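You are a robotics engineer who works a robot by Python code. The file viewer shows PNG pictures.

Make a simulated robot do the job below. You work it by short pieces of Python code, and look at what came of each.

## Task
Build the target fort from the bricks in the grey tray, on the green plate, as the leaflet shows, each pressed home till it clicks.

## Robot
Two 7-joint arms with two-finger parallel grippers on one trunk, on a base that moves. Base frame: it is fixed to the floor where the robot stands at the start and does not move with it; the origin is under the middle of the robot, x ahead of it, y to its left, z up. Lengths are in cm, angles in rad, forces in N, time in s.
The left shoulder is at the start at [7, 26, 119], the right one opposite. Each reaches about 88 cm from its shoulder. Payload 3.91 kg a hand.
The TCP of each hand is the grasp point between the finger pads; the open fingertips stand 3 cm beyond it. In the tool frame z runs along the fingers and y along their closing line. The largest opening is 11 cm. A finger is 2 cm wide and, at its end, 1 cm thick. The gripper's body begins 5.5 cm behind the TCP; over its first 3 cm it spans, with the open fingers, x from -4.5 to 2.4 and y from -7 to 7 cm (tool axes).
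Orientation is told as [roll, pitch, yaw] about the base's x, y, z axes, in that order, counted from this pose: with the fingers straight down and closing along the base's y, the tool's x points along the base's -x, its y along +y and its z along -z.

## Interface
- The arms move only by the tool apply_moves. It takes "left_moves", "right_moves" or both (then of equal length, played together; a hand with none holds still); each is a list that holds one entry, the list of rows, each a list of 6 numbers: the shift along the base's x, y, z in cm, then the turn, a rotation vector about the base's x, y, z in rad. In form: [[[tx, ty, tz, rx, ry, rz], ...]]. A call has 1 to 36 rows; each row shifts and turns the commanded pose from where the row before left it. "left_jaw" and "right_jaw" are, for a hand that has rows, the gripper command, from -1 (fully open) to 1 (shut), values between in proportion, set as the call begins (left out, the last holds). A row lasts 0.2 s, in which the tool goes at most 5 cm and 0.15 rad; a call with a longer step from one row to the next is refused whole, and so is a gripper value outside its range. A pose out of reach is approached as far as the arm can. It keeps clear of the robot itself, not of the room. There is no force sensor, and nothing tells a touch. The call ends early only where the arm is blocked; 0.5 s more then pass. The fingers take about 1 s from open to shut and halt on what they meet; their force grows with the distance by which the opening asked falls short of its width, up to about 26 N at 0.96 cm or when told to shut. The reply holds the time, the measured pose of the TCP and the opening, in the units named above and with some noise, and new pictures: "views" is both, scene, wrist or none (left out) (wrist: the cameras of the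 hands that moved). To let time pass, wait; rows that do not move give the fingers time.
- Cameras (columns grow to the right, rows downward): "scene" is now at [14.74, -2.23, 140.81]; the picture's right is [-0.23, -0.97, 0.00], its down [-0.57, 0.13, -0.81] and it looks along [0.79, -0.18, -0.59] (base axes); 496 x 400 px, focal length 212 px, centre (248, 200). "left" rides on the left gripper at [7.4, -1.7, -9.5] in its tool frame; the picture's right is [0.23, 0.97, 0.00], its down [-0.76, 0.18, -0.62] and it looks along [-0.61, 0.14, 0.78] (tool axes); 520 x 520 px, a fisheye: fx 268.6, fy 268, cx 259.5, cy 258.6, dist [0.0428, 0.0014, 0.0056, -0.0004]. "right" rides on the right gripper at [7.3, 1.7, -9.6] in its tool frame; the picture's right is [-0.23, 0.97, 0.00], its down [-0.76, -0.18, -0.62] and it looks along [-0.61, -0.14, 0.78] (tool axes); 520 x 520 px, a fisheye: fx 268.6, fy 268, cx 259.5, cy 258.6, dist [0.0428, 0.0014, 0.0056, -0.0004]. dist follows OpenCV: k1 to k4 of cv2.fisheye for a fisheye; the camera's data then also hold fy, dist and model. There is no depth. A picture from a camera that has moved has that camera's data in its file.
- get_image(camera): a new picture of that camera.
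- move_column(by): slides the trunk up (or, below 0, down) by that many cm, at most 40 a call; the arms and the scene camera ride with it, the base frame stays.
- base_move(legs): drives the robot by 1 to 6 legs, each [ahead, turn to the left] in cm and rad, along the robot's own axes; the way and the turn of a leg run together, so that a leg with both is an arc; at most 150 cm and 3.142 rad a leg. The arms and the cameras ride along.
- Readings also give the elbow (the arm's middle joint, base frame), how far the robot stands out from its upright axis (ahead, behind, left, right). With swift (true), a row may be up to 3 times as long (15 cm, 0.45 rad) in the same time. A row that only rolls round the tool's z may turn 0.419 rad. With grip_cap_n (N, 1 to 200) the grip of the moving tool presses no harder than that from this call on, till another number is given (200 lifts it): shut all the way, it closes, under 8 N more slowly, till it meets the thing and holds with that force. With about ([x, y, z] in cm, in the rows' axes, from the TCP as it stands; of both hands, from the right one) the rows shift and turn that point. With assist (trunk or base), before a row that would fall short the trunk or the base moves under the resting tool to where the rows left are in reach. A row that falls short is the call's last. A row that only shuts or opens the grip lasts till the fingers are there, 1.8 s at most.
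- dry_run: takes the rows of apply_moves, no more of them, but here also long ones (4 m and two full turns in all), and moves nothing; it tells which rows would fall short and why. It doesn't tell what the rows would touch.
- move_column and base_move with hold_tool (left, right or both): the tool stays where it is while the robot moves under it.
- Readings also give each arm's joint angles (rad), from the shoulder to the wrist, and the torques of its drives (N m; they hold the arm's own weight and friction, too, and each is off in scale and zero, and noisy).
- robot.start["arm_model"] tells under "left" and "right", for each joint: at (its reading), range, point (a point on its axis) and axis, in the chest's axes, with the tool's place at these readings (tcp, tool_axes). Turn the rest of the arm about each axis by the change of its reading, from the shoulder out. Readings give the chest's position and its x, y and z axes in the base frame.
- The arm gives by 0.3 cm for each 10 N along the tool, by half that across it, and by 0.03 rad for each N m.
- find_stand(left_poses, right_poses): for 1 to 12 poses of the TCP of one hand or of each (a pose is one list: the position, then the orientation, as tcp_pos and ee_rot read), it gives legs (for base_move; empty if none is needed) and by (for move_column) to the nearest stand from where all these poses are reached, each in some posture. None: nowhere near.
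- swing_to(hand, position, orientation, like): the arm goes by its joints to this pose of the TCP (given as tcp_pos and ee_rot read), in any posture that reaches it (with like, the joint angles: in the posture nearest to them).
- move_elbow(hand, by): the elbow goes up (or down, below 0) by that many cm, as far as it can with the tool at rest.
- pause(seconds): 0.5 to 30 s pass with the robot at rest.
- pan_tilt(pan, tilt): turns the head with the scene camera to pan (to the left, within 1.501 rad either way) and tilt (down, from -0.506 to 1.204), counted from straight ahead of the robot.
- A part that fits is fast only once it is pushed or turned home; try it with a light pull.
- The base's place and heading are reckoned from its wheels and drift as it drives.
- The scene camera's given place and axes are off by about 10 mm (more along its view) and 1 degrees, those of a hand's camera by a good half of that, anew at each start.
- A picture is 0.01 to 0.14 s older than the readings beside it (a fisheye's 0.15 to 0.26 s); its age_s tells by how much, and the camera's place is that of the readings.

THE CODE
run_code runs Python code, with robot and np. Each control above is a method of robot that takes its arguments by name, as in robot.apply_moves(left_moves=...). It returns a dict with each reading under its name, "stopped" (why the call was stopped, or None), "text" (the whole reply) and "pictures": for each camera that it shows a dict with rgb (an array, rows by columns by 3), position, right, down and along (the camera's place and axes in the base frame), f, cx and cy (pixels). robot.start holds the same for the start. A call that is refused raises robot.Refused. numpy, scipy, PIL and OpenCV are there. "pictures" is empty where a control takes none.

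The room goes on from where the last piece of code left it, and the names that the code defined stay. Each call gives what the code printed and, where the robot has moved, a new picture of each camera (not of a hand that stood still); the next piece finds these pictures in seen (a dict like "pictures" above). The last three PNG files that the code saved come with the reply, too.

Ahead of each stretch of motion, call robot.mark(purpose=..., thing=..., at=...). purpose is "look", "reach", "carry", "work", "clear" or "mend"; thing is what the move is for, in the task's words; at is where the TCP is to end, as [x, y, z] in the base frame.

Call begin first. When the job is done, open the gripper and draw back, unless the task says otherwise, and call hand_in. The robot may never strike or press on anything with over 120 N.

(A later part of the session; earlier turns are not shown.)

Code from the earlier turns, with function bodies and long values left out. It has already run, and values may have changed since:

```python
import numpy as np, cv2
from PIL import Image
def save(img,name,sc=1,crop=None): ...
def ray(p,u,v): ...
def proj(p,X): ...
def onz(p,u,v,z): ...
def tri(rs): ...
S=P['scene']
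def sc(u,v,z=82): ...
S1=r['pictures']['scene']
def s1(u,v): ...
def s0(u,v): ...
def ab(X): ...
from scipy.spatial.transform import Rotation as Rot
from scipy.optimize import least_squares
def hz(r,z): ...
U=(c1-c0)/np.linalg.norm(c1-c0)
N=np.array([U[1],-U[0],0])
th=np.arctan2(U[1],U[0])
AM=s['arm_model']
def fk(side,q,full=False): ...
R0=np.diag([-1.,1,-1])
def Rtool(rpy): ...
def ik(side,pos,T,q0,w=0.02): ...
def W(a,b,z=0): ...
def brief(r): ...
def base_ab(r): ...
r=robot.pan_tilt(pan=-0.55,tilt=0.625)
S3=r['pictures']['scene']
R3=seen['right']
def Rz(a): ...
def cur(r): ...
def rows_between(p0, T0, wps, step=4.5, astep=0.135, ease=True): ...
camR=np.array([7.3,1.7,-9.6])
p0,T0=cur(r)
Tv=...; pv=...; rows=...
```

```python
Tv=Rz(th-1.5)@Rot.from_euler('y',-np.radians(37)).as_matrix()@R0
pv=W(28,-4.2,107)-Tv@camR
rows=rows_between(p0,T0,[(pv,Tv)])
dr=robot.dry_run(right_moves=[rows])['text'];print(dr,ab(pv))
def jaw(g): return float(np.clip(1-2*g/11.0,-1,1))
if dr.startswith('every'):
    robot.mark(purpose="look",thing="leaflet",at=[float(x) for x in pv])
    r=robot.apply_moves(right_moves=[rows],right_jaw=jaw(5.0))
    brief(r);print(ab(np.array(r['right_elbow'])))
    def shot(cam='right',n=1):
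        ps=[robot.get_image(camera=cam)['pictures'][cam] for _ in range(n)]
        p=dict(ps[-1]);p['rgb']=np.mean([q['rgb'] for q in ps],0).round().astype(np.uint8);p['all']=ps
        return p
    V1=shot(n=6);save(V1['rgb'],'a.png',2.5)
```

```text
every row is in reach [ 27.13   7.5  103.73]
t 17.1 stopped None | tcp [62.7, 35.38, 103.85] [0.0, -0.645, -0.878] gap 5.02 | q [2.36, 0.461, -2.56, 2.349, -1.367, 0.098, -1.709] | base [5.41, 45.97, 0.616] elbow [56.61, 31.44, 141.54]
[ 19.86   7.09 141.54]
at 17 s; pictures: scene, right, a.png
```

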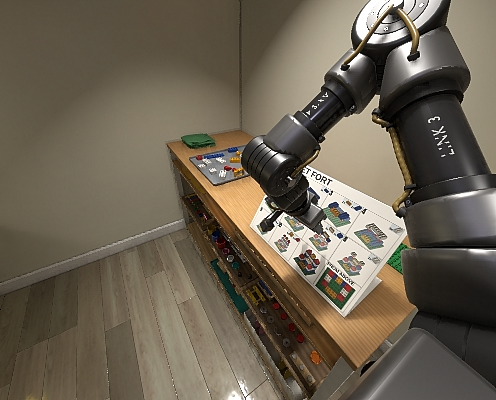

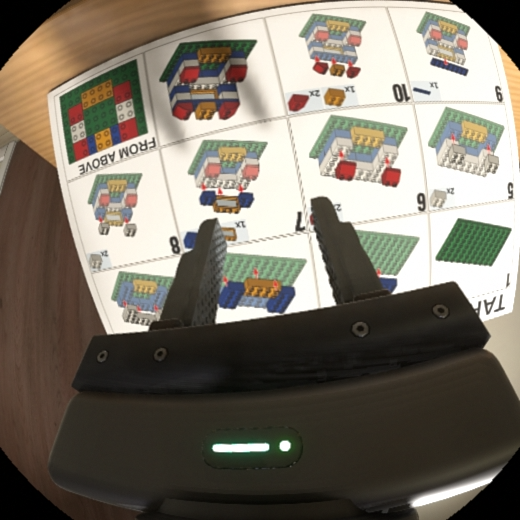

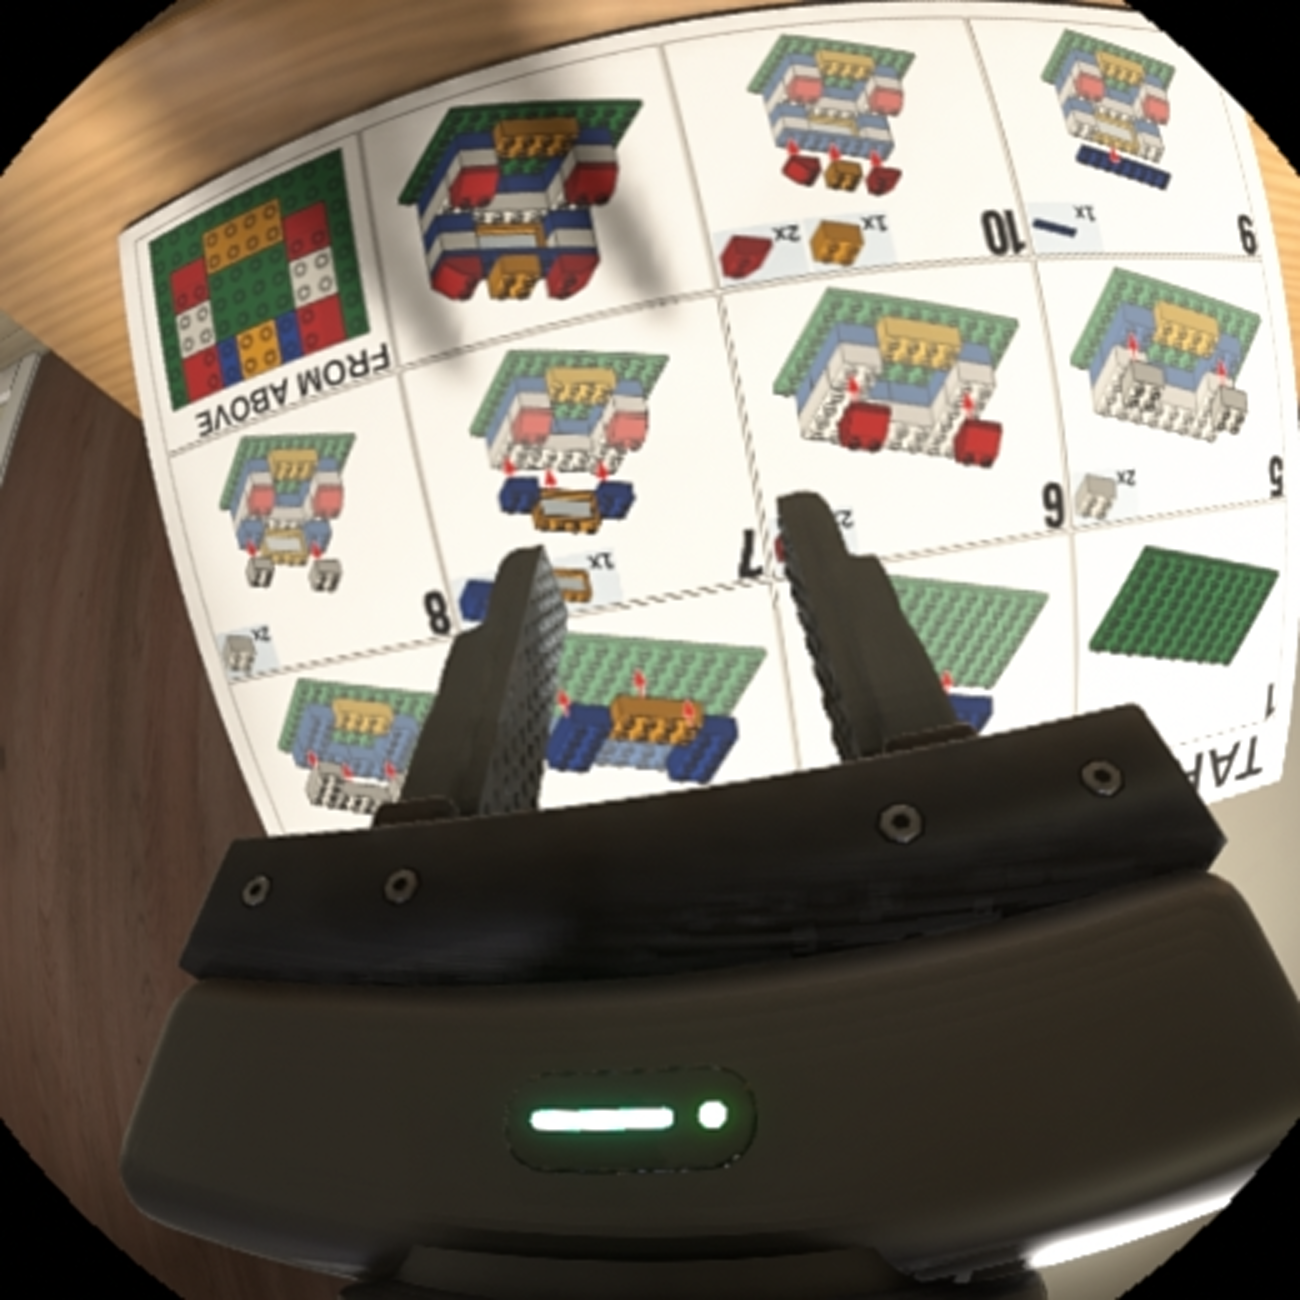

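```python
def warp(p,org,ex,ey,w,h,ppc,interp=cv2.INTER_CUBIC):
    xs=(np.arange(int(w*ppc))+.5)/ppc;ys=(np.arange(int(h*ppc))+.5)/ppc
    X,Y=np.meshgrid(xs,ys)
    Pt=org+X.reshape(-1,1)*ex+Y.reshape(-1,1)*ey
    uv=proj(p,Pt).astype(np.float32).reshape(X.shape+(2,))
    return cv2.remap(p['rgb'],uv[...,0],uv[...,1],interp)
BL=W(50.5,3.8,84.7);BR=W(8.8,5.6,84.7)
ex=(BR-BL)/np.linalg.norm(BR-BL);nb=np.array([-ex[1],ex[0],0]);up=nb*0.5+np.array([0,0,.866])
LO=BL+up*30-ex*1
im=warp(V1,LO,ex,-up,44,31,64)
Image.fromarray(im[:,:]).resize((1408,992),Image.LANCZOS).save('a.png')
Image.fromarray(im[760:,:1450]).save('b.png')
Image.fromarray(im[760:,1380:]).save('c.png')
```

```text
at 17 s; pictures: a.png, b.png, c.png
```

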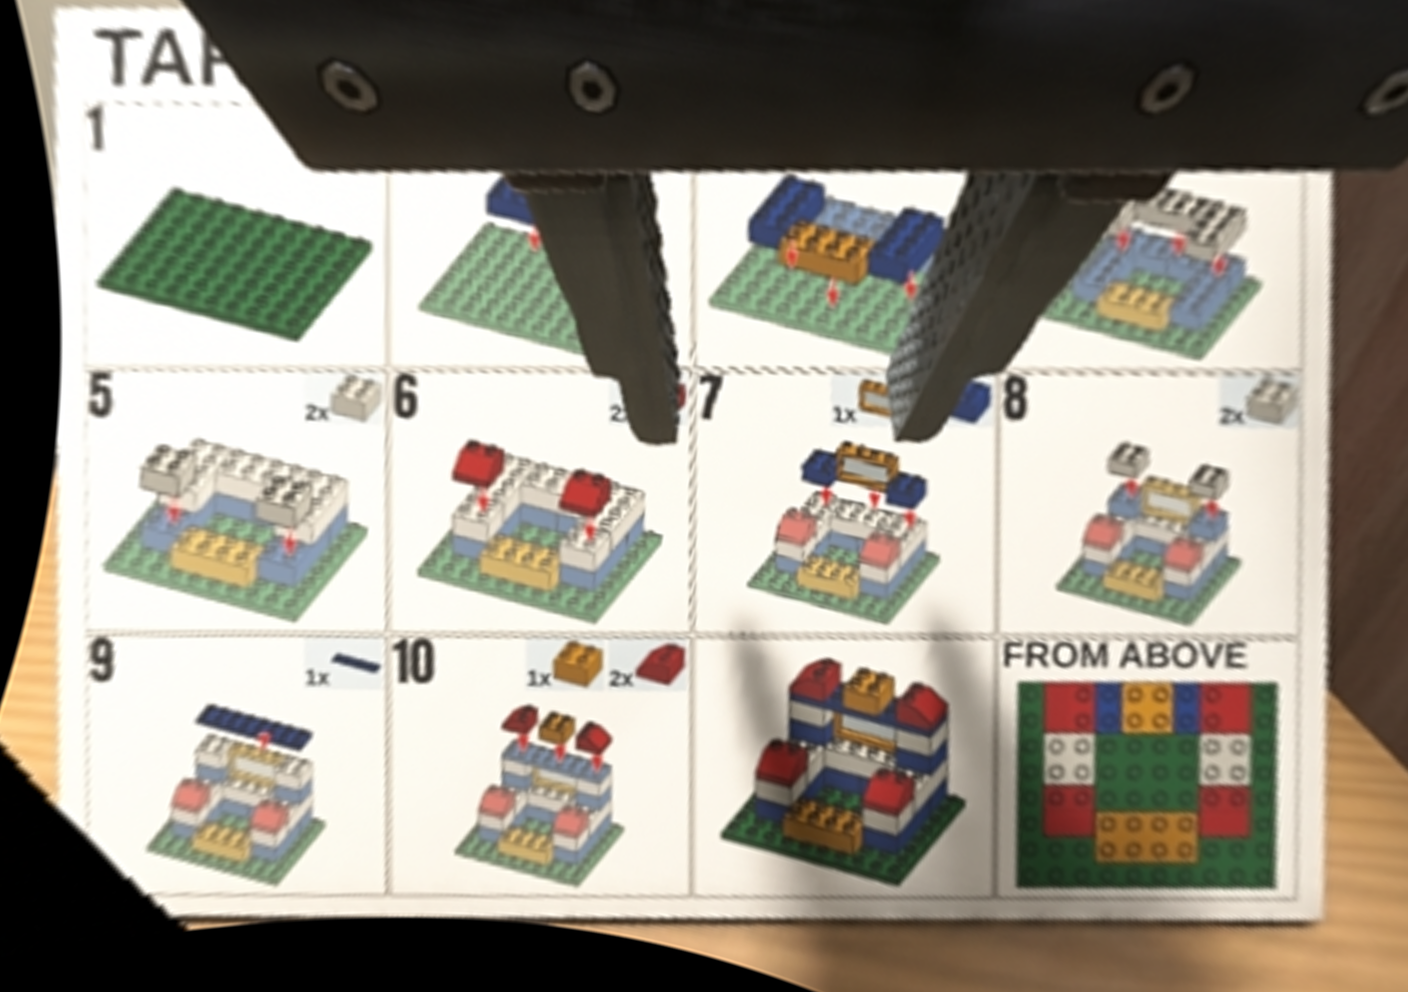

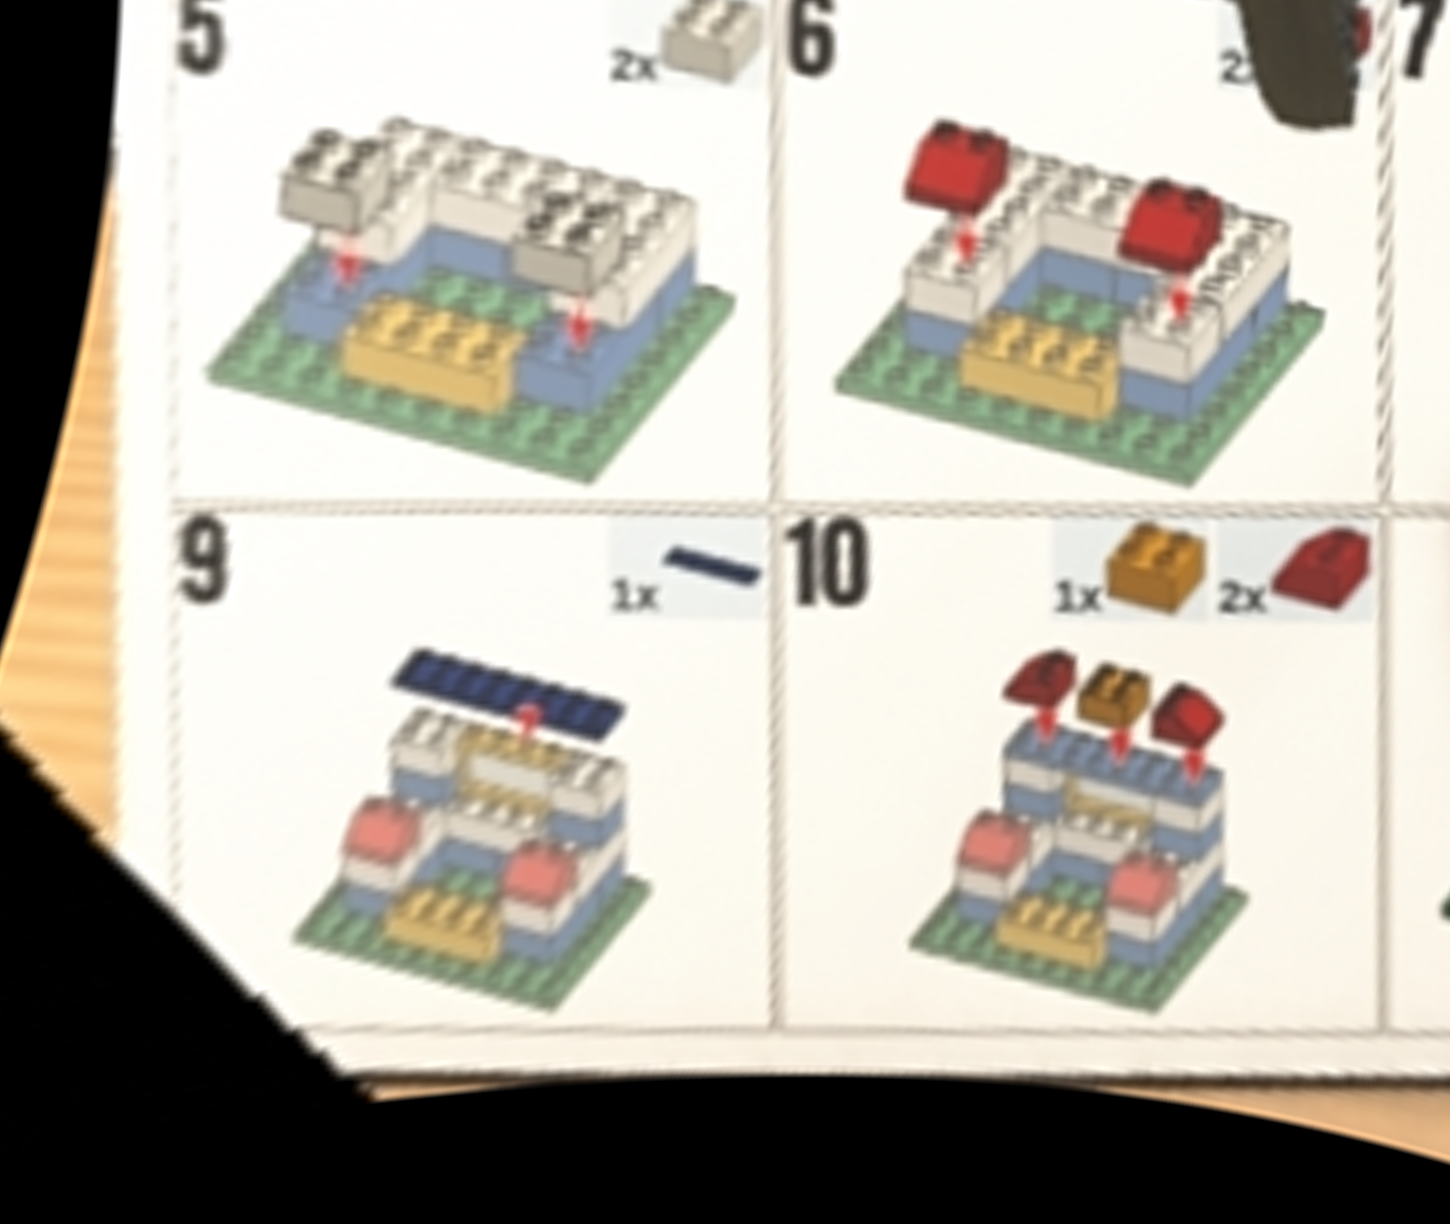

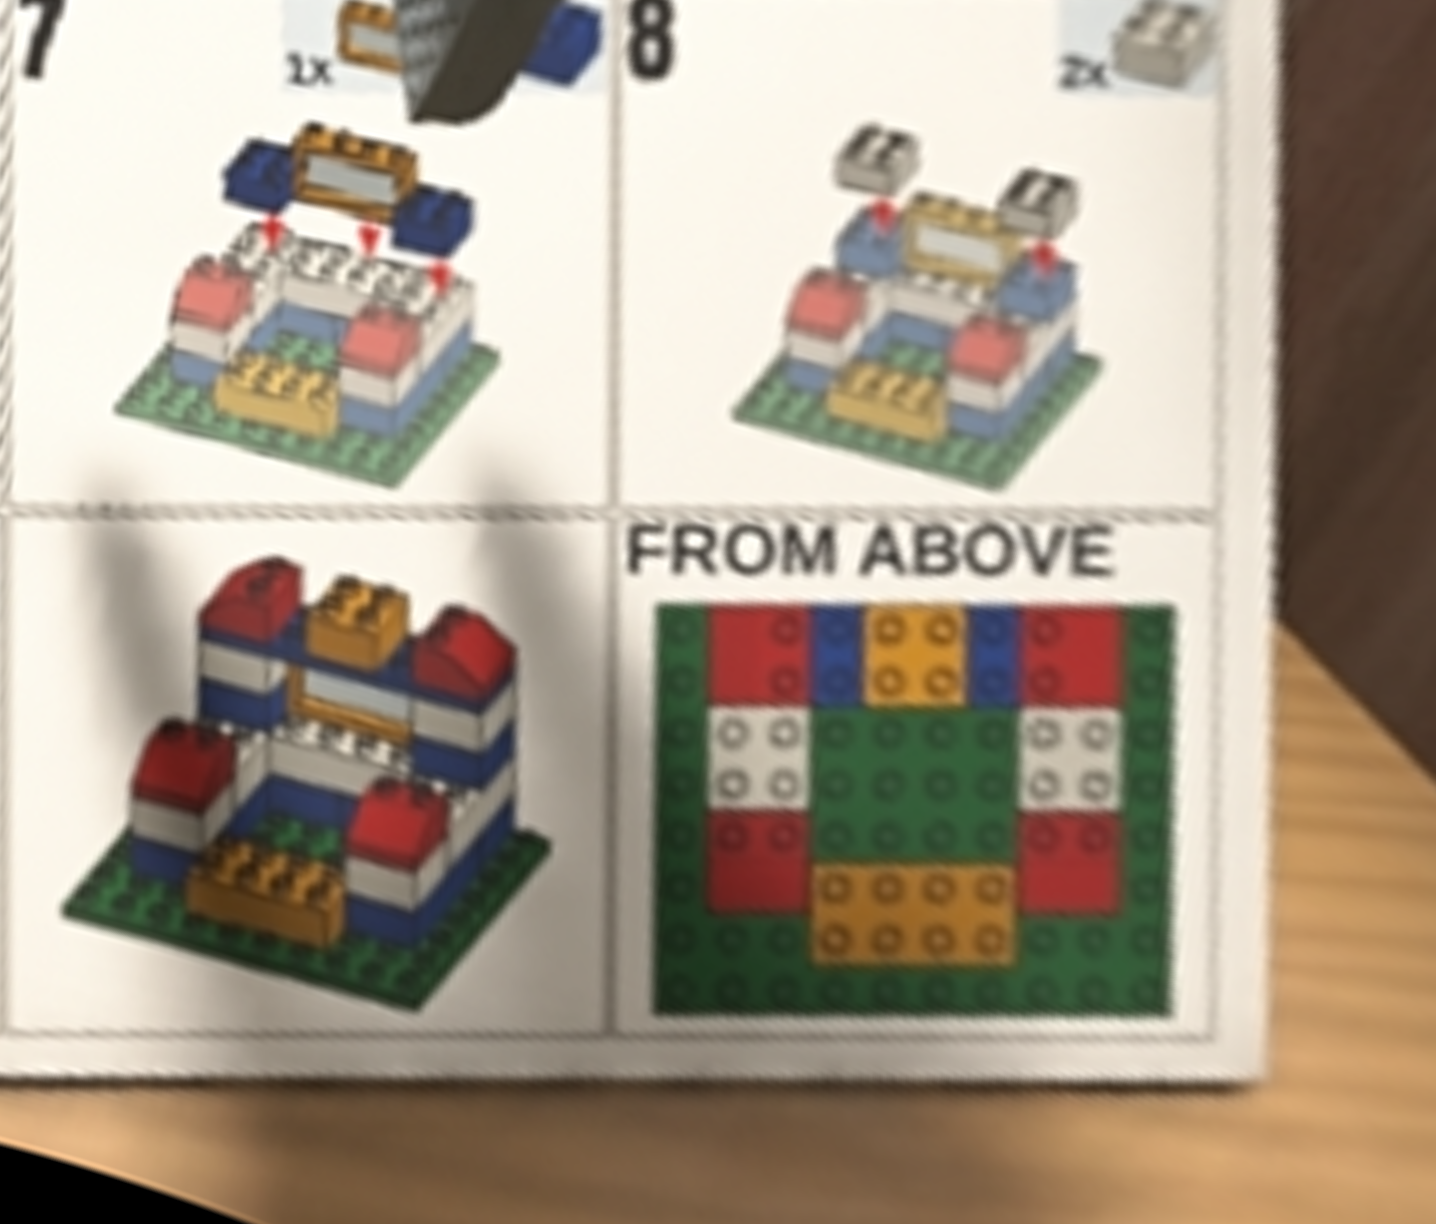

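```python
p0,T0=cur(r)
pv2=p0+up*12+nb*0.5
rows=rows_between(p0,T0,[(pv2,Tv)])
dr=robot.dry_run(right_moves=[rows])['text'];print(dr,ab(pv2))
if dr.startswith('every'):
    robot.mark(purpose="look",thing="leaflet",at=[float(x) for x in pv2])
    r=robot.apply_moves(right_moves=[rows])
    brief(r);print(ab(np.array(r['right_elbow'])))
    V2=shot(n=6)
    im=warp(V2,LO,ex,-up,44,31,64)
    Image.fromarray(im[:,:]).resize((1408,992),Image.LANCZOS).save('a.png')
    Image.fromarray(im[100:1300,:1450]).save('b.png')
    Image.fromarray(im[100:1300,1380:]).save('c.png')
```

```text
right hand would fall short: row 2, 3 (row 2: joint 3, 5 at its end (1 is at the shoulder); short by 1.9 cm and 0.0 rad; another posture of the arm reaches the last pose; with assist the robot looks for a place from which the rows are in reach) [ 27.38  13.96 114.24]
at 17 s; pictures: scene
```

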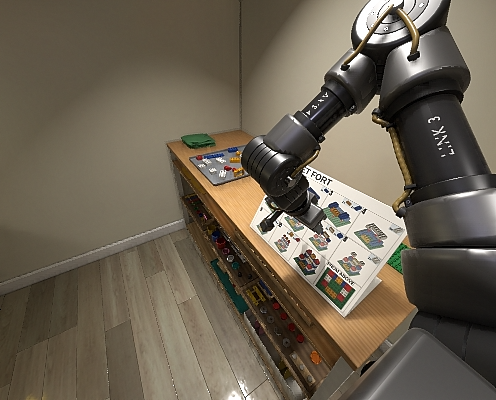

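```python
def ikall(pos,T,n=40,seed=0):
    rng=np.random.default_rng(seed);lo,hi=np.array(AM['right']['range']).T;out=[]
    for _ in range(n):
        q0=rng.uniform(lo,hi);q0[0]=rng.uniform(0.5,2.9);q0[1]=rng.uniform(0,1.4)
        q,e=ik('right',pos,T,q0,0.002)
        if e<0.05 and q[1]<1.57: out.append((min(np.minimum(q-lo,hi-q)[:6]),q,fk('right',q,True)[2][3]))
    out.sort(key=lambda t:-t[0]);return out
for ch in (119,129,139):
  for P_ in [(25,-73,89),(40,-73,89),(25,-73,105),(40,-43,88),(55,-43,88),(30,-85,88),(40,-65,100),(40,-55,118)]:
    o=ikall(np.array(P_)-[0,0,ch],Rz(-1.57)@R0,12)
    print(ch,P_,len(o),(np.round(o[0][0],2),o[0][1],o[0][2]+[0,0,ch]) if o else None)
```

```text
119 (25, -73, 89) 2 (np.float64(0.34), array([ 1.82,  0.7 ,  1.86,  1.55,  1.12,  0.2 , -2.27]), array([ 33.37, -52.71, 124.8 ]))
119 (40, -73, 89) 3 (np.float64(0.21), array([ 1.69,  0.61,  1.91,  1.08,  1.26,  0.28, -1.72]), array([ 36.2 , -50.14, 121.52]))
119 (25, -73, 105) 2 (np.float64(0.19), array([ 2.15,  0.59,  1.51,  1.57,  1.28,  0.48, -2.25]), array([ 31.58, -49.8 , 135.48]))
119 (40, -43, 88) 3 (np.float64(0.14), array([ 1.64, -0.22,  1.84,  2.1 ,  1.32, -0.07, -1.87]), array([ 44.56, -20.86, 120.66]))
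119 (55, -43, 88) 3 (np.float64(0.18), array([ 1.64, -0.17,  1.87,  1.47,  1.29,  0.1 , -1.3 ]), array([ 44.76, -22.68, 120.81]))
119 (30, -85, 88) 7 (np.float64(0.25), array([ 1.74,  1.12,  2.32,  0.61,  1.02,  0.75, -1.92]), array([ 21.69, -61.03, 119.43]))
119 (40, -65, 100) 2 (np.float64(0.14), array([ 1.92,  0.33,  1.71,  1.53,  1.32,  0.34, -1.88]), array([ 39.74, -41.3 , 130.63]))
119 (40, -55, 118) 2 (np.float64(0.03), array([ 2.27,  0.04,  1.57,  1.7 ,  1.44,  0.69, -1.78]), array([ 35.73, -30.55, 143.39]))
129 (25, -73, 89) 1 (np.float64(0.36), array([ 1.51,  0.74,  2.07,  1.39,  1.11,  0.04, -2.14]), array([ 33.05, -53.46, 125.96]))
129 (40, -73, 89) 7 (np.float64(0.44), array([ 1.47,  1.23, -2.1 ,  0.96, -1.02,  0.31,  2.97]), array([ 22.  , -60.76, 125.96]))
129 (25, -73, 105) 2 (np.float64(0.3), array([ 1.96,  0.66,  1.72,  1.59,  1.17,  0.3 , -2.29]), array([ 33.03, -51.69, 139.21]))
129 (40, -43, 88) 4 (np.float64(0.29), array([ 1.59, -0.11,  2.19,  1.95,  0.98, -0.2 , -1.77]), array([ 44.89, -24.32, 127.89]))
129 (55, -43, 88) 6 (np.float64(0.28), array([ 1.47, -0.13,  1.95,  1.31,  1.16, -0.  , -1.21]), array([ 44.57, -24.17, 123.97]))
129 (30, -85, 88) 5 (np.float64(0.43), array([ 0.43,  0.89,  1.04,  0.61, -0.39, -1.58,  0.72]), array([ 17.48, -57.15, 109.97]))
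129 (40, -65, 100) 2 (np.float64(0.22), array([ 1.73,  0.36,  1.85,  1.49,  1.25,  0.17, -1.87]), array([ 40.99, -42.32, 133.43]))
129 (40, -55, 118) 3 (np.float64(0.2), array([ 2.13,  0.05,  1.69,  1.86,  1.27,  0.49, -1.95]), array([ 39.18, -30.86, 148.54]))
139 (25, -73, 89) 7 (np.float64(0.76), array([ 0.54,  1.44, -1.42,  1.21, -0.7 ,  0.17,  2.97]), array([ 11.44, -63.17, 132.54]))
139 (40, -73, 89) 8 (np.float64(0.48), array([ 0.43,  0.6 ,  0.86,  0.81, -0.4 , -1.52,  0.97]), array([ 21.22, -49.19, 112.51]))
139 (25, -73, 105) 2 (np.float64(0.36), array([ 1.71,  0.72,  1.95,  1.5 ,  1.11,  0.14, -2.23]), array([ 33.39, -53.19, 141.49]))
139 (40, -43, 88) 7 (np.float64(0.24), array([ 1.27, -0.16,  2.09,  1.68,  1.04, -0.36, -1.51]), array([ 42.63, -22.77, 126.36]))
139 (55, -43, 88) 7 (np.float64(0.38), array([ 0.57,  0.14,  0.12,  1.02,  1.08, -1.63,  0.32]), array([ 29.65, -31.51, 109.05]))
139 (30, -85, 88) 0 None
139 (40, -65, 100) 3 (np.float64(0.28), array([ 1.5 ,  0.4 ,  1.98,  1.35,  1.18,  0.02, -1.76]), array([ 40.64, -43.24, 135.46]))
139 (40, -55, 118) 3 (np.float64(0.15), array([ 1.87,  0.07,  1.72,  1.88,  1.32,  0.23, -1.97]), array([ 42.99, -31.91, 149.51]))
at 17 s; pictures: none, as the robot has not moved
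```

```python
def fam(pos,T):
    lo,hi=np.array(AM['right']['range']).T;out=[]
    for q1 in np.arange(0.2,2.95,0.3):
        def f(x):
            q=np.r_[q1,x];p,Rr=fk('right',q)
            return np.r_[p-pos,20*Rot.from_matrix(Rr@T.T).as_rotvec()]
        best=None
        for x0 in ([1.0,-2,1.5,-.5,.5,-2.5],[0.5,-1.5,1.5,-1,.5,-1.5]):
            rr=least_squares(f,x0,bounds=(np.r_[lo[1:6],-9],np.r_[1.57,0,hi[3:6],9]))
            if rr.cost<1e-3: best=rr.x;break
        if best is not None:
            q=np.r_[q1,best];out.append((q,fk('right',q,True)[2][3]))
    return out
for ch in (119,129):
  for P_ in [(25,-73,89),(40,-73,89),(40,-73,105),(45,-43,88),(35,-85,88),(40,-62,100)]:
    print(ch,P_)
    for q,e in fam(np.array(P_)-[0,0,ch],Rz(-1.57)@R0): print('   ',q,e+[0,0,ch])
```

```text
119 (25, -73, 89)
119 (40, -73, 89)
    [ 1.7   1.31 -1.94  1.02 -1.38  0.15 -3.43] [ 19.51 -61.86 119.51]
    [ 2.    1.27 -2.45  1.1  -1.2   0.32 -3.31] [ 19.95 -61.56 122.31]
119 (40, -73, 105)
119 (45, -43, 88)
    [ 1.7   1.07 -1.93  1.91 -1.32 -0.02 -2.31] [ 27.8  -57.74 120.61]
    [ 2.    0.96 -2.43  1.94 -1.02  0.06 -2.25] [ 29.29 -55.79 126.64]
119 (35, -85, 88)
119 (40, -62, 100)
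129 (25, -73, 89)
129 (40, -73, 89)
    [ 0.8   1.15 -0.64  0.67 -1.46 -0.34 -3.78] [ 21.12 -59.74 118.75]
    [ 1.1   1.23 -1.39  0.83 -1.27  0.06 -3.55] [ 21.18 -60.61 122.41]
    [ 1.4   1.23 -1.96  0.94 -1.08  0.27 -3.36] [ 21.77 -60.79 125.25]
    [ 1.7   1.18 -2.56  1.05 -0.79  0.44 -3.12] [ 23.21 -60.35 128.5 ]
129 (40, -73, 105)
129 (45, -43, 88)
    [ 1.1   1.03 -1.39  1.72 -1.38 -0.27 -2.5 ] [ 26.93 -56.9  119.5 ]
    [ 1.4   1.02 -1.86  1.76 -1.16 -0.17 -2.43] [ 28.79 -56.76 124.35]
    [ 1.7   0.92 -2.38  1.79 -0.87 -0.07 -2.33] [ 31.75 -54.79 129.97]
129 (35, -85, 88)
129 (40, -62, 100)
    [ 1.7   1.39 -1.82  1.57 -1.45  0.02 -2.97] [ 16.73 -62.72 129.5 ]
    [ 2.    1.37 -2.21  1.59 -1.35  0.08 -2.94] [ 16.99 -62.56 131.54]
at 17 s; pictures: none, as the robot has not moved
```

```python
def fam2(pos,T,q1s=np.arange(-1.1,1.6,0.3)):
    lo,hi=np.array(AM['right']['range']).T;out=[]
    for q1 in q1s:
        def f(x):
            q=np.r_[q1,x];p,Rr=fk('right',q)
            return np.r_[p-pos,20*Rot.from_matrix(Rr@T.T).as_rotvec()]
        best=None
        for x0 in ([2.1,-1.2,1.5,0,.5,2],[2.2,-0.5,1.5,1,.5,2],[2.0,-2,1.5,-1,.5,2]):
            rr=least_squares(f,x0,bounds=(np.r_[1.3,lo[2:6],-9],np.r_[hi[1],hi[2:6],9]))
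            if rr.cost<1e-3: best=rr.x;break
        if best is not None:
            q=np.r_[q1,best];out.append((q,fk('right',q,True)[2][3]))
    return out
for ch in (119,):
  for P_ in [(7,-73,89),(25,-73,89),(40,-73,89),(-15,-73,89),(25,-73,105),(45,-43,88),(20,-85,88),(30,-62,100),(30,-55,118)]:
    print(ch,P_)
    for q,e in fam2(np.array(P_)-[0,0,ch],Rz(-1.57)@R0): print('   ',q,e+[0,0,ch])
```

```text
119 (7, -73, 89)
    [-1.1   2.14 -1.47  1.72  1.03  0.17  3.53] [ 23.05 -59.53 126.82]
    [-0.8   2.13 -1.49  1.75  0.76  0.25  3.43] [ 19.73 -59.71 131.04]
    [-0.5   2.13 -1.52  1.77  0.48  0.3   3.33] [ 15.43 -59.81 134.13]
    [-0.2   2.12 -1.55  1.78  0.19  0.33  3.22] [ 10.47 -59.86 135.88]
    [ 0.1   2.12 -1.58  1.79 -0.1   0.33  3.1 ] [  5.24 -59.87 136.13]
    [ 0.4   2.12 -1.61  1.78 -0.39  0.31  2.99] [  0.14 -59.84 134.87]
    [ 0.7   2.13 -1.64  1.76 -0.67  0.27  2.89] [ -4.41 -59.76 132.2 ]
    [ 1.    2.14 -1.67  1.73 -0.94  0.2   2.79] [ -8.08 -59.61 128.32]
    [ 1.3   2.15 -1.69  1.7  -1.21  0.1   2.7 ] [-10.58 -59.38 123.51]
119 (25, -73, 89)
    [-1.1   2.39 -1.15  1.6   0.81  0.32  3.88] [ 30.44 -53.97 129.54]
    [-0.8   2.29 -1.    1.64  0.36  0.41  3.67] [ 24.59 -56.25 133.78]
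    [-0.5   2.16 -0.88  1.65 -0.1   0.43  3.46] [ 17.82 -58.85 134.73]
    [-0.2   2.02 -0.82  1.63 -0.52  0.39  3.27] [ 11.91 -61.11 132.67]
    [ 0.1   1.9  -0.84  1.6  -0.83  0.31  3.13] [  8.03 -62.55 129.31]
    [ 0.4   1.82 -0.94  1.56 -1.04  0.24  3.03] [  5.91 -63.29 126.22]
    [ 0.7   1.78 -1.1   1.54 -1.18  0.17  2.97] [  4.8  -63.63 123.77]
    [ 1.    1.75 -1.3   1.51 -1.29  0.11  2.93] [  4.17 -63.79 121.81]
    [ 1.3   1.74 -1.51  1.49 -1.37  0.06  2.9 ] [  3.81 -63.84 120.1 ]
    [ 1.6   1.74 -1.72  1.47 -1.45  0.01  2.87] [  3.61 -63.84 118.45]
119 (40, -73, 89)
    [-1.1   2.41 -0.77  1.28  0.52  0.61  4.08] [ 31.88 -52.83 129.19]
    [ 1.6   1.32 -1.78  0.99 -1.43  0.1   2.83] [ 19.47 -61.88 118.74]
119 (-15, -73, 89)
    [-1.1   1.64 -1.85  1.4   1.39  0.06  3.37] [  6.34 -63.98 119.65]
    [-0.8   1.65 -2.11  1.41  1.35  0.09  3.36] [  6.21 -63.96 120.46]
    [-0.5   1.68 -2.34  1.43  1.29  0.13  3.33] [  5.96 -63.89 121.64]
    [-0.2   1.73 -2.53  1.45  1.18  0.2   3.28] [  5.34 -63.67 123.66]
    [ 0.4   2.04 -2.51  1.56  0.5   0.44  2.95] [ -1.3  -60.66 132.17]
    [ 0.7   2.23 -2.34  1.58 -0.05  0.48  2.68] [ -8.49 -57.27 134.04]
    [ 1.    2.38 -2.13  1.55 -0.59  0.42  2.41] [-15.41 -54.07 131.41]
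    [ 1.3   2.47 -1.92  1.48 -1.07  0.26  2.17] [-20.15 -51.79 125.44]
    [1.6  1.5  1.67 1.38 1.44 0.03 3.39] [  6.45 -63.99 118.67]
119 (25, -73, 105)
    [-1.1   2.53 -1.71  1.53  1.45  0.39  4.09] [ 32.82 -50.27 132.66]
    [-0.8   2.56 -1.49  1.62  0.97  0.59  3.92] [ 28.61 -49.44 139.65]
    [-0.5   2.53 -1.25  1.68  0.4   0.7   3.68] [ 21.88 -50.18 144.24]
    [-0.2   2.42 -1.01  1.69 -0.24  0.72  3.4 ] [ 13.92 -52.98 144.84]
    [ 0.1   2.22 -0.76  1.63 -0.9   0.61  3.12] [  7.09 -57.41 140.38]
    [ 0.4   1.99 -0.58  1.53 -1.44  0.39  2.92] [  4.   -61.3  132.74]
119 (45, -43, 88)
    [-1.1   2.21  0.63  1.94 -0.96  0.07  4.05] [ 29.67 -55.2  127.75]
119 (20, -85, 88)
    [-1.1   2.02 -1.1   0.99  0.85  0.62  3.97] [ 19.91 -61.38 124.01]
    [-0.8   1.99 -1.01  1.1   0.37  0.73  3.62] [ 17.4  -61.69 126.84]
    [-0.5   1.92 -0.9   1.12 -0.19  0.75  3.23] [ 13.73 -62.45 127.35]
    [-0.2   1.79 -0.75  1.02 -0.78  0.64  2.8 ] [ 10.41 -63.43 124.54]
    [ 0.1   1.64 -0.63  0.81 -1.22  0.41  2.43] [  9.39 -63.9  120.18]
    [ 0.4   1.59 -0.77  0.73 -1.34  0.28  2.32] [  9.54 -63.91 118.71]
    [ 0.7   1.58 -1.03  0.71 -1.36  0.25  2.29] [  9.61 -63.9  118.39]
    [ 1.    1.58 -1.31  0.7  -1.37  0.24  2.28] [  9.64 -63.89 118.25]
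    [ 1.3   1.58 -1.6   0.69 -1.38  0.23  2.28] [  9.66 -63.89 118.17]
    [ 1.6   1.58 -1.89  0.69 -1.38  0.22  2.27] [  9.67 -63.89 118.1 ]
119 (30, -62, 100)
    [-0.2   2.38 -0.68  2.   -0.45  0.41  3.6 ] [ 14.49 -53.66 143.94]
    [ 0.1   2.08 -0.48  1.96 -1.04  0.33  3.47] [  8.01 -59.79 136.35]
119 (30, -55, 118)
at 17 s; pictures: none, as the robot has not moved
```

```python
LO_,HI_=np.array(AM['right']['range']).T
_A=[np.array(a)/np.linalg.norm(a) for a in AM['right']['axis']];_P=[np.array(p) for p in AM['right']['point']];_at=np.array(AM['right']['at'])
_K=[np.array([[0,-a[2],a[1]],[a[2],0,-a[0]],[-a[1],a[0],0]]) for a in _A];_K2=[k@k for k in _K];_tcp=np.array(AM['right']['tcp']);_T=np.array(AM['right']['tool_axes']).T
def fkj(q):
    Rm=np.eye(3);t=np.zeros(3);pts=[];axs=[]
    for i in range(7):
        pts.append(Rm@_P[i]+t);axs.append(Rm@_A[i]);d=q[i]-_at[i]
        Ri=np.eye(3)+np.sin(d)*_K[i]+(1-np.cos(d))*_K2[i]
        t=Rm@(_P[i]-Ri@_P[i])+t;Rm=Rm@Ri
    p=Rm@_tcp+t;axs=np.array(axs);pts=np.array(pts)
    J=np.vstack([np.cross(axs,p-pts).T,axs.T])
    return p,Rm@_T,J,pts
def ikm(pos,T,q,it=60,free7=True):
    q=np.array(q,float);mid=(LO_+HI_)/2
    for k in range(it):
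        p,Rr,J,pts=fkj(q);E=T@Rr.T
        e=np.r_[(pos-p)/20,Rot.from_matrix(E).as_rotvec()];J=J.copy();J[:3]/=20
        Ji=J.T@np.linalg.inv(J@J.T+1e-4*np.eye(6))
        g=np.exp(-(q-LO_)*4)-np.exp(-(HI_-q)*4);g[6]=0
        dq=Ji@e+(np.eye(7)-Ji@J)@g*(0.6 if k<it-8 else 0)
        q+=dq*min(1,0.3/max(np.abs(dq).max(),1e-9));q[:6]=np.clip(q[:6],LO_[:6],HI_[:6])
    return q,np.linalg.norm(e),np.minimum(q-LO_,HI_-q)[:6].min(),pts
for ch in (119,129,137):
  for z in (88,101):
    print('chest',ch,'z',z,' cols x=-10..50')
    for y in (-42,-50,-60,-70,-80,-86):
        row=[]
        for x in range(-10,51,10):
            q,e,m,_=ikm(np.array([x,y,z-ch]),Rz(1.57)@R0,[0,2.0,-1.2,1.6,0,.4,0],40)
            row.append('%5.2f'%m if e<0.01 else '   --')
        print(y,' '.join(row))
```

```text
chest 119 z 88  cols x=-10..50
-42    --    --    --    --  0.07  0.21  0.08
-50  0.08    --    --  0.05  0.25  0.32  0.12
-60  0.37  0.30  0.28  0.36  0.53  0.40  0.11
-70  0.32  0.47  0.45  0.55  0.64  0.31    --
-80  0.33  0.58  0.57  0.64  0.50  0.01    --
-86  0.32  0.62  0.68  0.73  0.10    --    --
chest 119 z 101  cols x=-10..50
-42    --    --    --    --    --  0.30  0.17
-50  0.04    --    --    --  0.17  0.36  0.23
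-60  0.21  0.17  0.14  0.29  0.40  0.38  0.25
-70  0.27  0.22  0.19  0.34  0.41  0.38  0.21
-80  0.31  0.31  0.31  0.41  0.44  0.35    --
-86  0.42  0.43  0.44  0.48  0.47  0.01    --
chest 129 z 88  cols x=-10..50
-42  0.12    --    --  0.05    --    --    --
-50  0.31  0.18  0.16  0.24  0.11    --    --
-60  0.58  0.45  0.43  0.51  0.35  0.00    --
-70  0.62  0.72  0.70  0.78  0.30    --    --
-80  0.49  0.77  0.80  0.82    --    --    --
-86    --  0.79  0.92    --    --    --    --
chest 129 z 101  cols x=-10..50
-42    --    --    --    --  0.04  0.30  0.15
-50  0.09    --    --  0.02  0.22  0.42  0.19
-60  0.26  0.27  0.25  0.33  0.51  0.49  0.18
-70  0.32  0.40  0.38  0.50  0.58  0.42  0.06
-80  0.38  0.51  0.50  0.58  0.60  0.12    --
-86  0.39  0.62  0.62  0.66  0.24    --    --
chest 137 z 88  cols x=-10..50
-42  0.35  0.23  0.21  0.29  0.46  0.46    --
-50  0.50  0.38  0.36  0.44  0.47  0.45    --
-60  0.73  0.64  0.61  0.70  0.52  0.44    --
-70  0.72  0.88  0.90  0.94  0.52  0.41    --
-80  0.55  0.90  1.01  0.72  0.56    --    --
-86    --  0.55  0.59  0.38    --    --    --
chest 137 z 101  cols x=-10..50
-42    --    --    --    --  0.13  0.07    --
-50  0.20  0.07  0.05  0.14  0.32  0.15    --
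-60  0.49  0.36  0.34  0.42  0.60  0.20    --
-70  0.51  0.60  0.57  0.65  0.68  0.11    --
-80  0.26  0.70  0.68  0.76  0.22    --    --
-86  0.10  0.55  0.80  0.41    --    --    --
at 17 s; pictures: none, as the robot has not moved
```

```python
p0,T0=cur(r)
robot.mark(purpose="look",thing="leaflet",at=[float(x) for x in p0+[0,0,11]])
r=robot.move_column(by=11)
brief(r)
V2=shot(n=8)
im=warp(V2,LO,ex,-up,44,31,64)
Image.fromarray(im[:,:]).resize((1408,992),Image.LANCZOS).save('a.png')
Image.fromarray(im[100:1300,:1450]).save('b.png')
Image.fromarray(im[100:1300,1380:]).save('c.png')
```

```text
t 19.0 stopped None | tcp [62.66, 35.46, 114.76] [-0.001, -0.645, -0.874] gap 5.02 | q [2.36, 0.461, -2.559, 2.349, -1.367, 0.099, -1.709] | base [5.42, 45.97, 0.616] elbow [56.09, 31.37, 152.95]
at 19 s; pictures: scene, right, left, a.png, b.png, c.png
```

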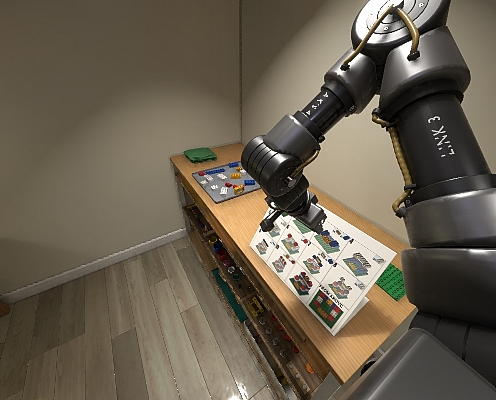

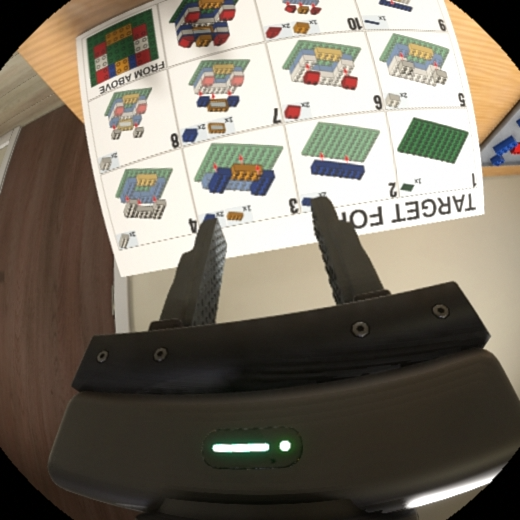

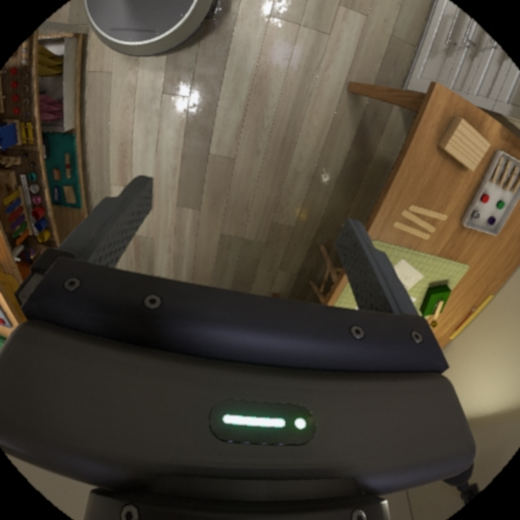

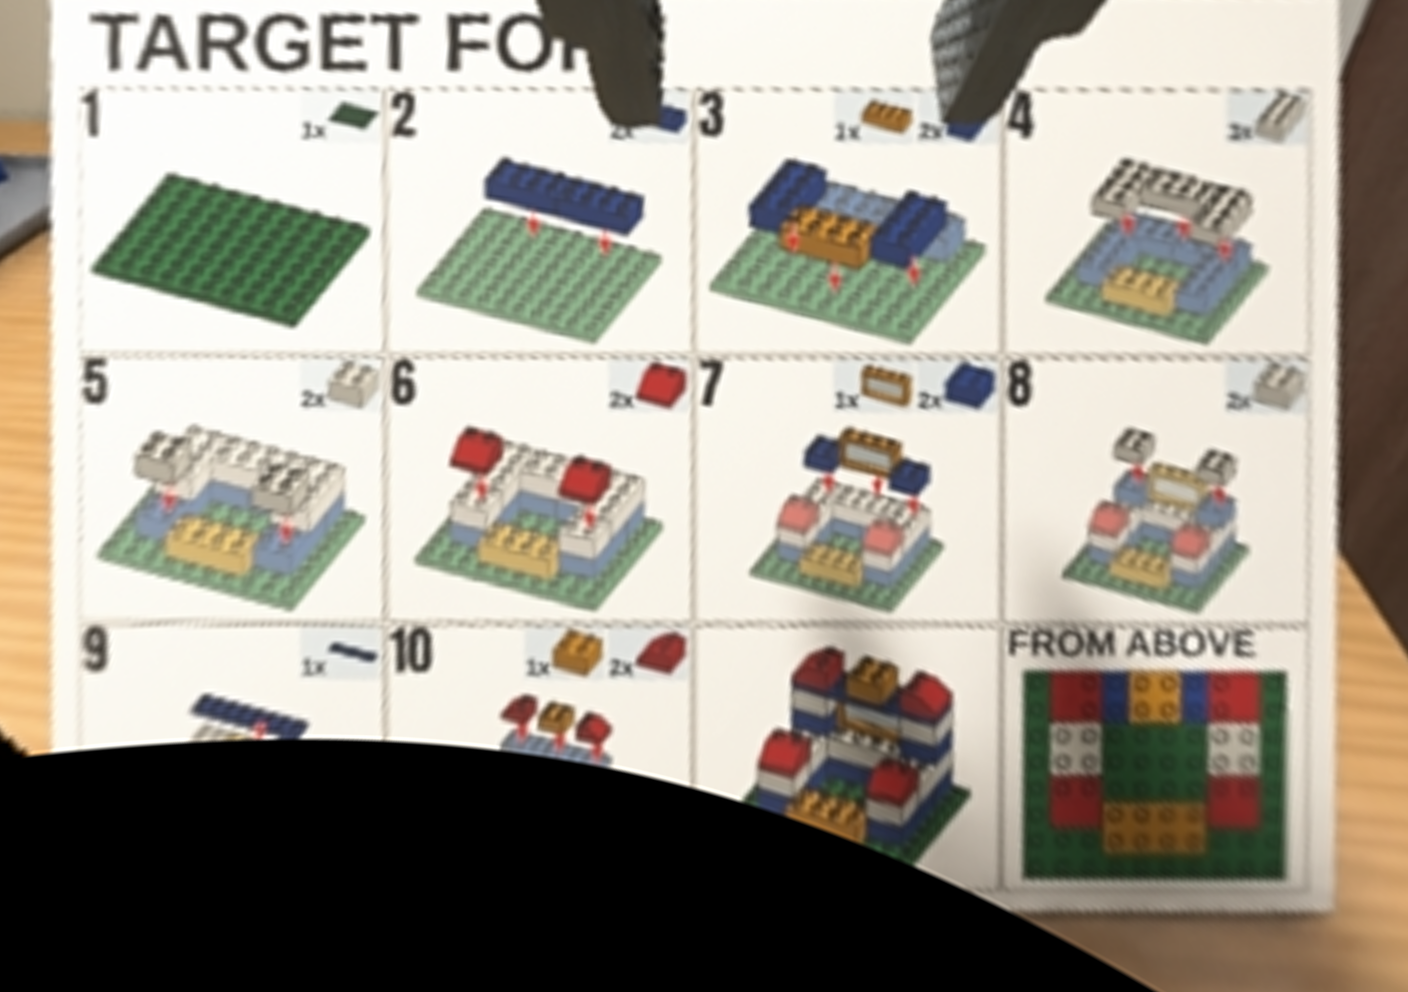

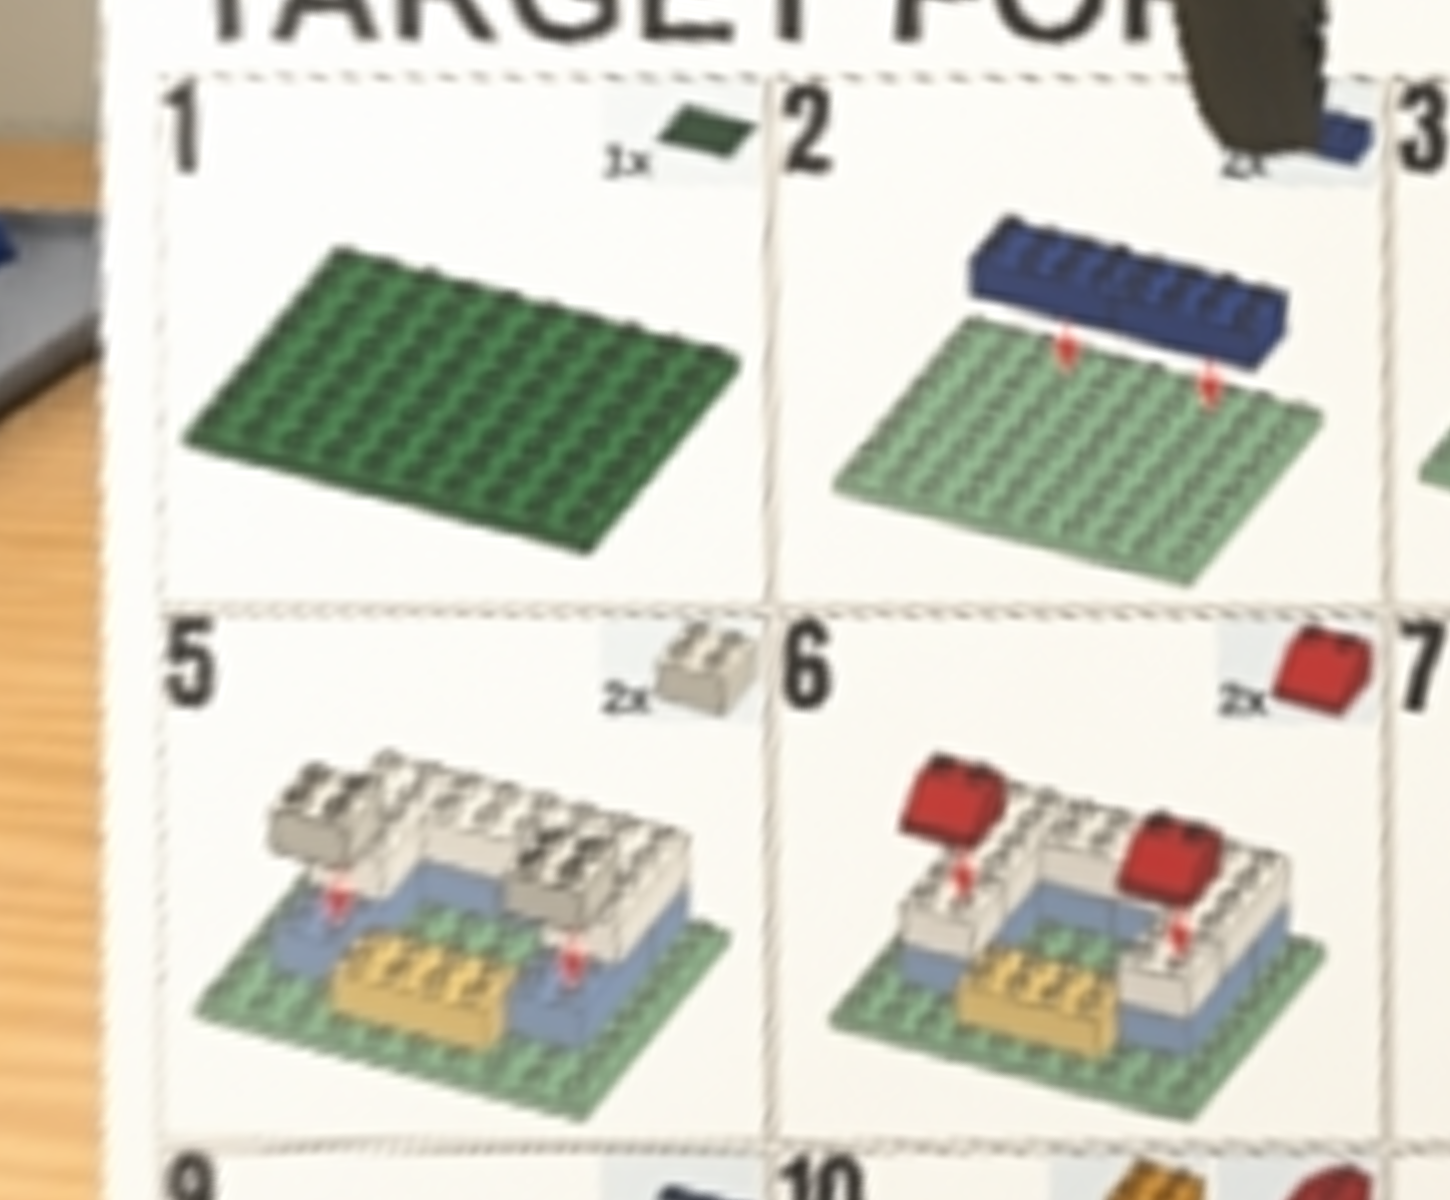

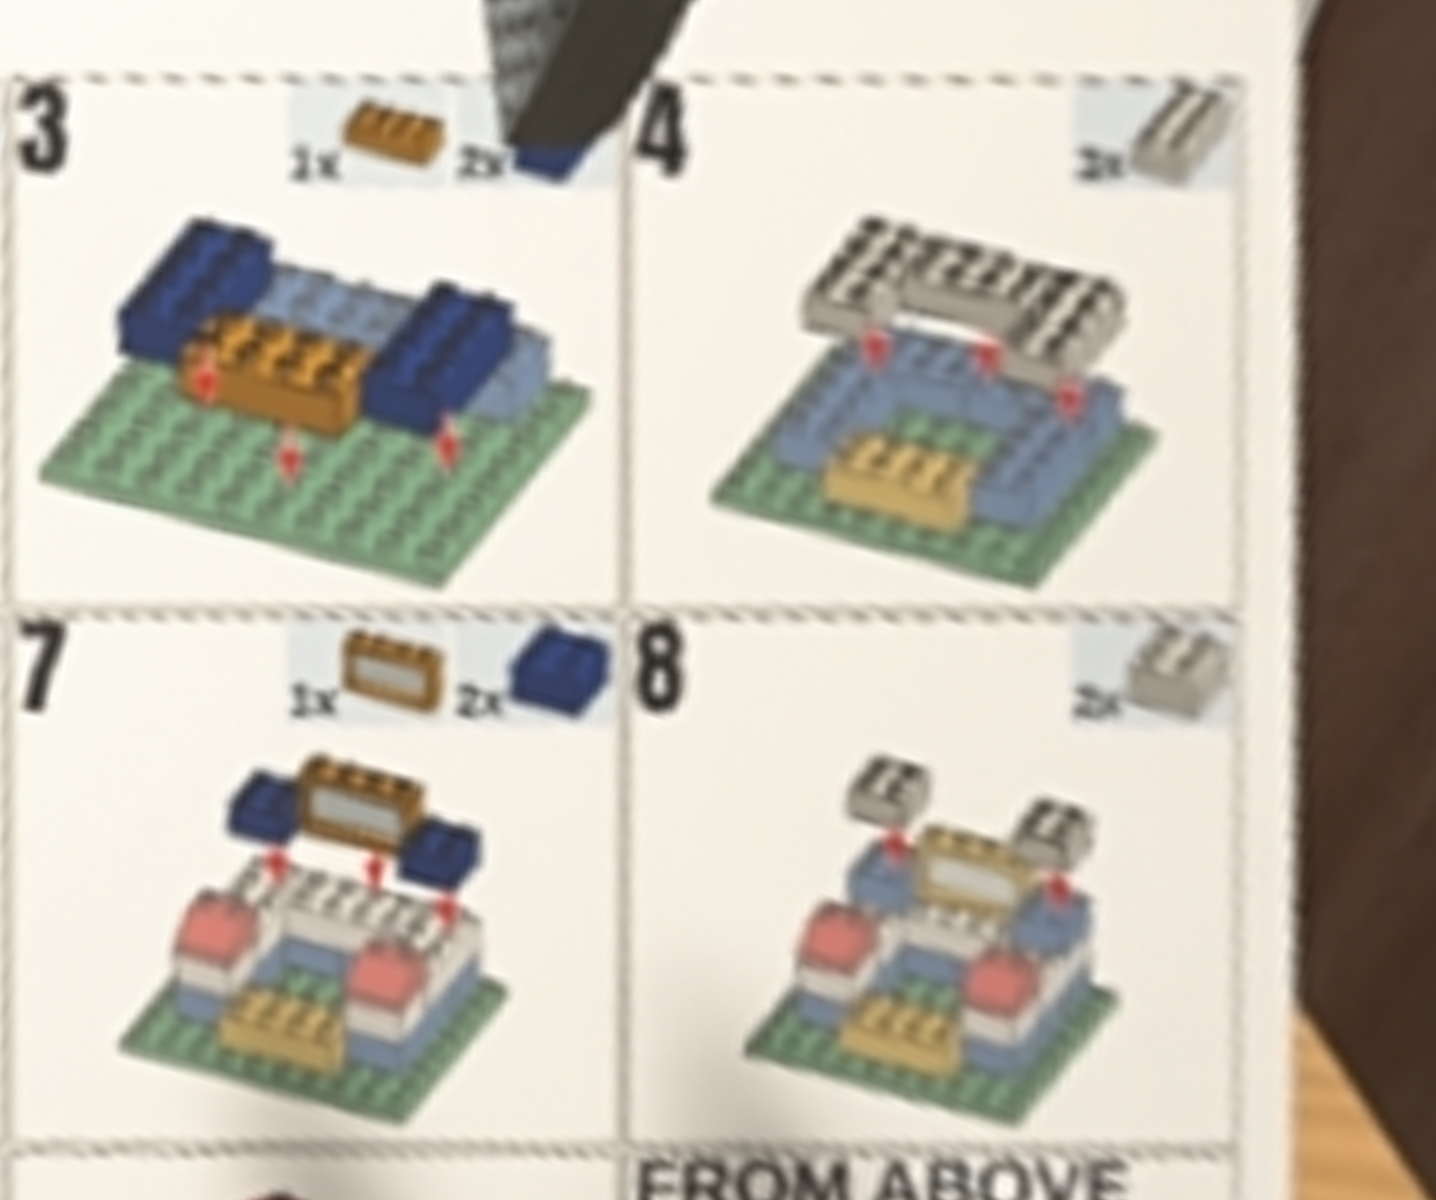

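```python
S4=shot('scene',10)
save(S4['rgb'],'a.png',12,(180,150,275,215))
def topview(p,a0,a1,b0,b1,z,ppc):
    # seen from the table's front: right = -a, up = +b
    return warp(p,W(a1,b1,z),-U,-N,a1-a0,b1-b0,ppc)
Image.fromarray(np.hstack([topview(q,75,130,0,58,86.5,12) for q in (S,S1)])).save('b.png')
```

```text
at 19 s; pictures: a.png, b.png
```

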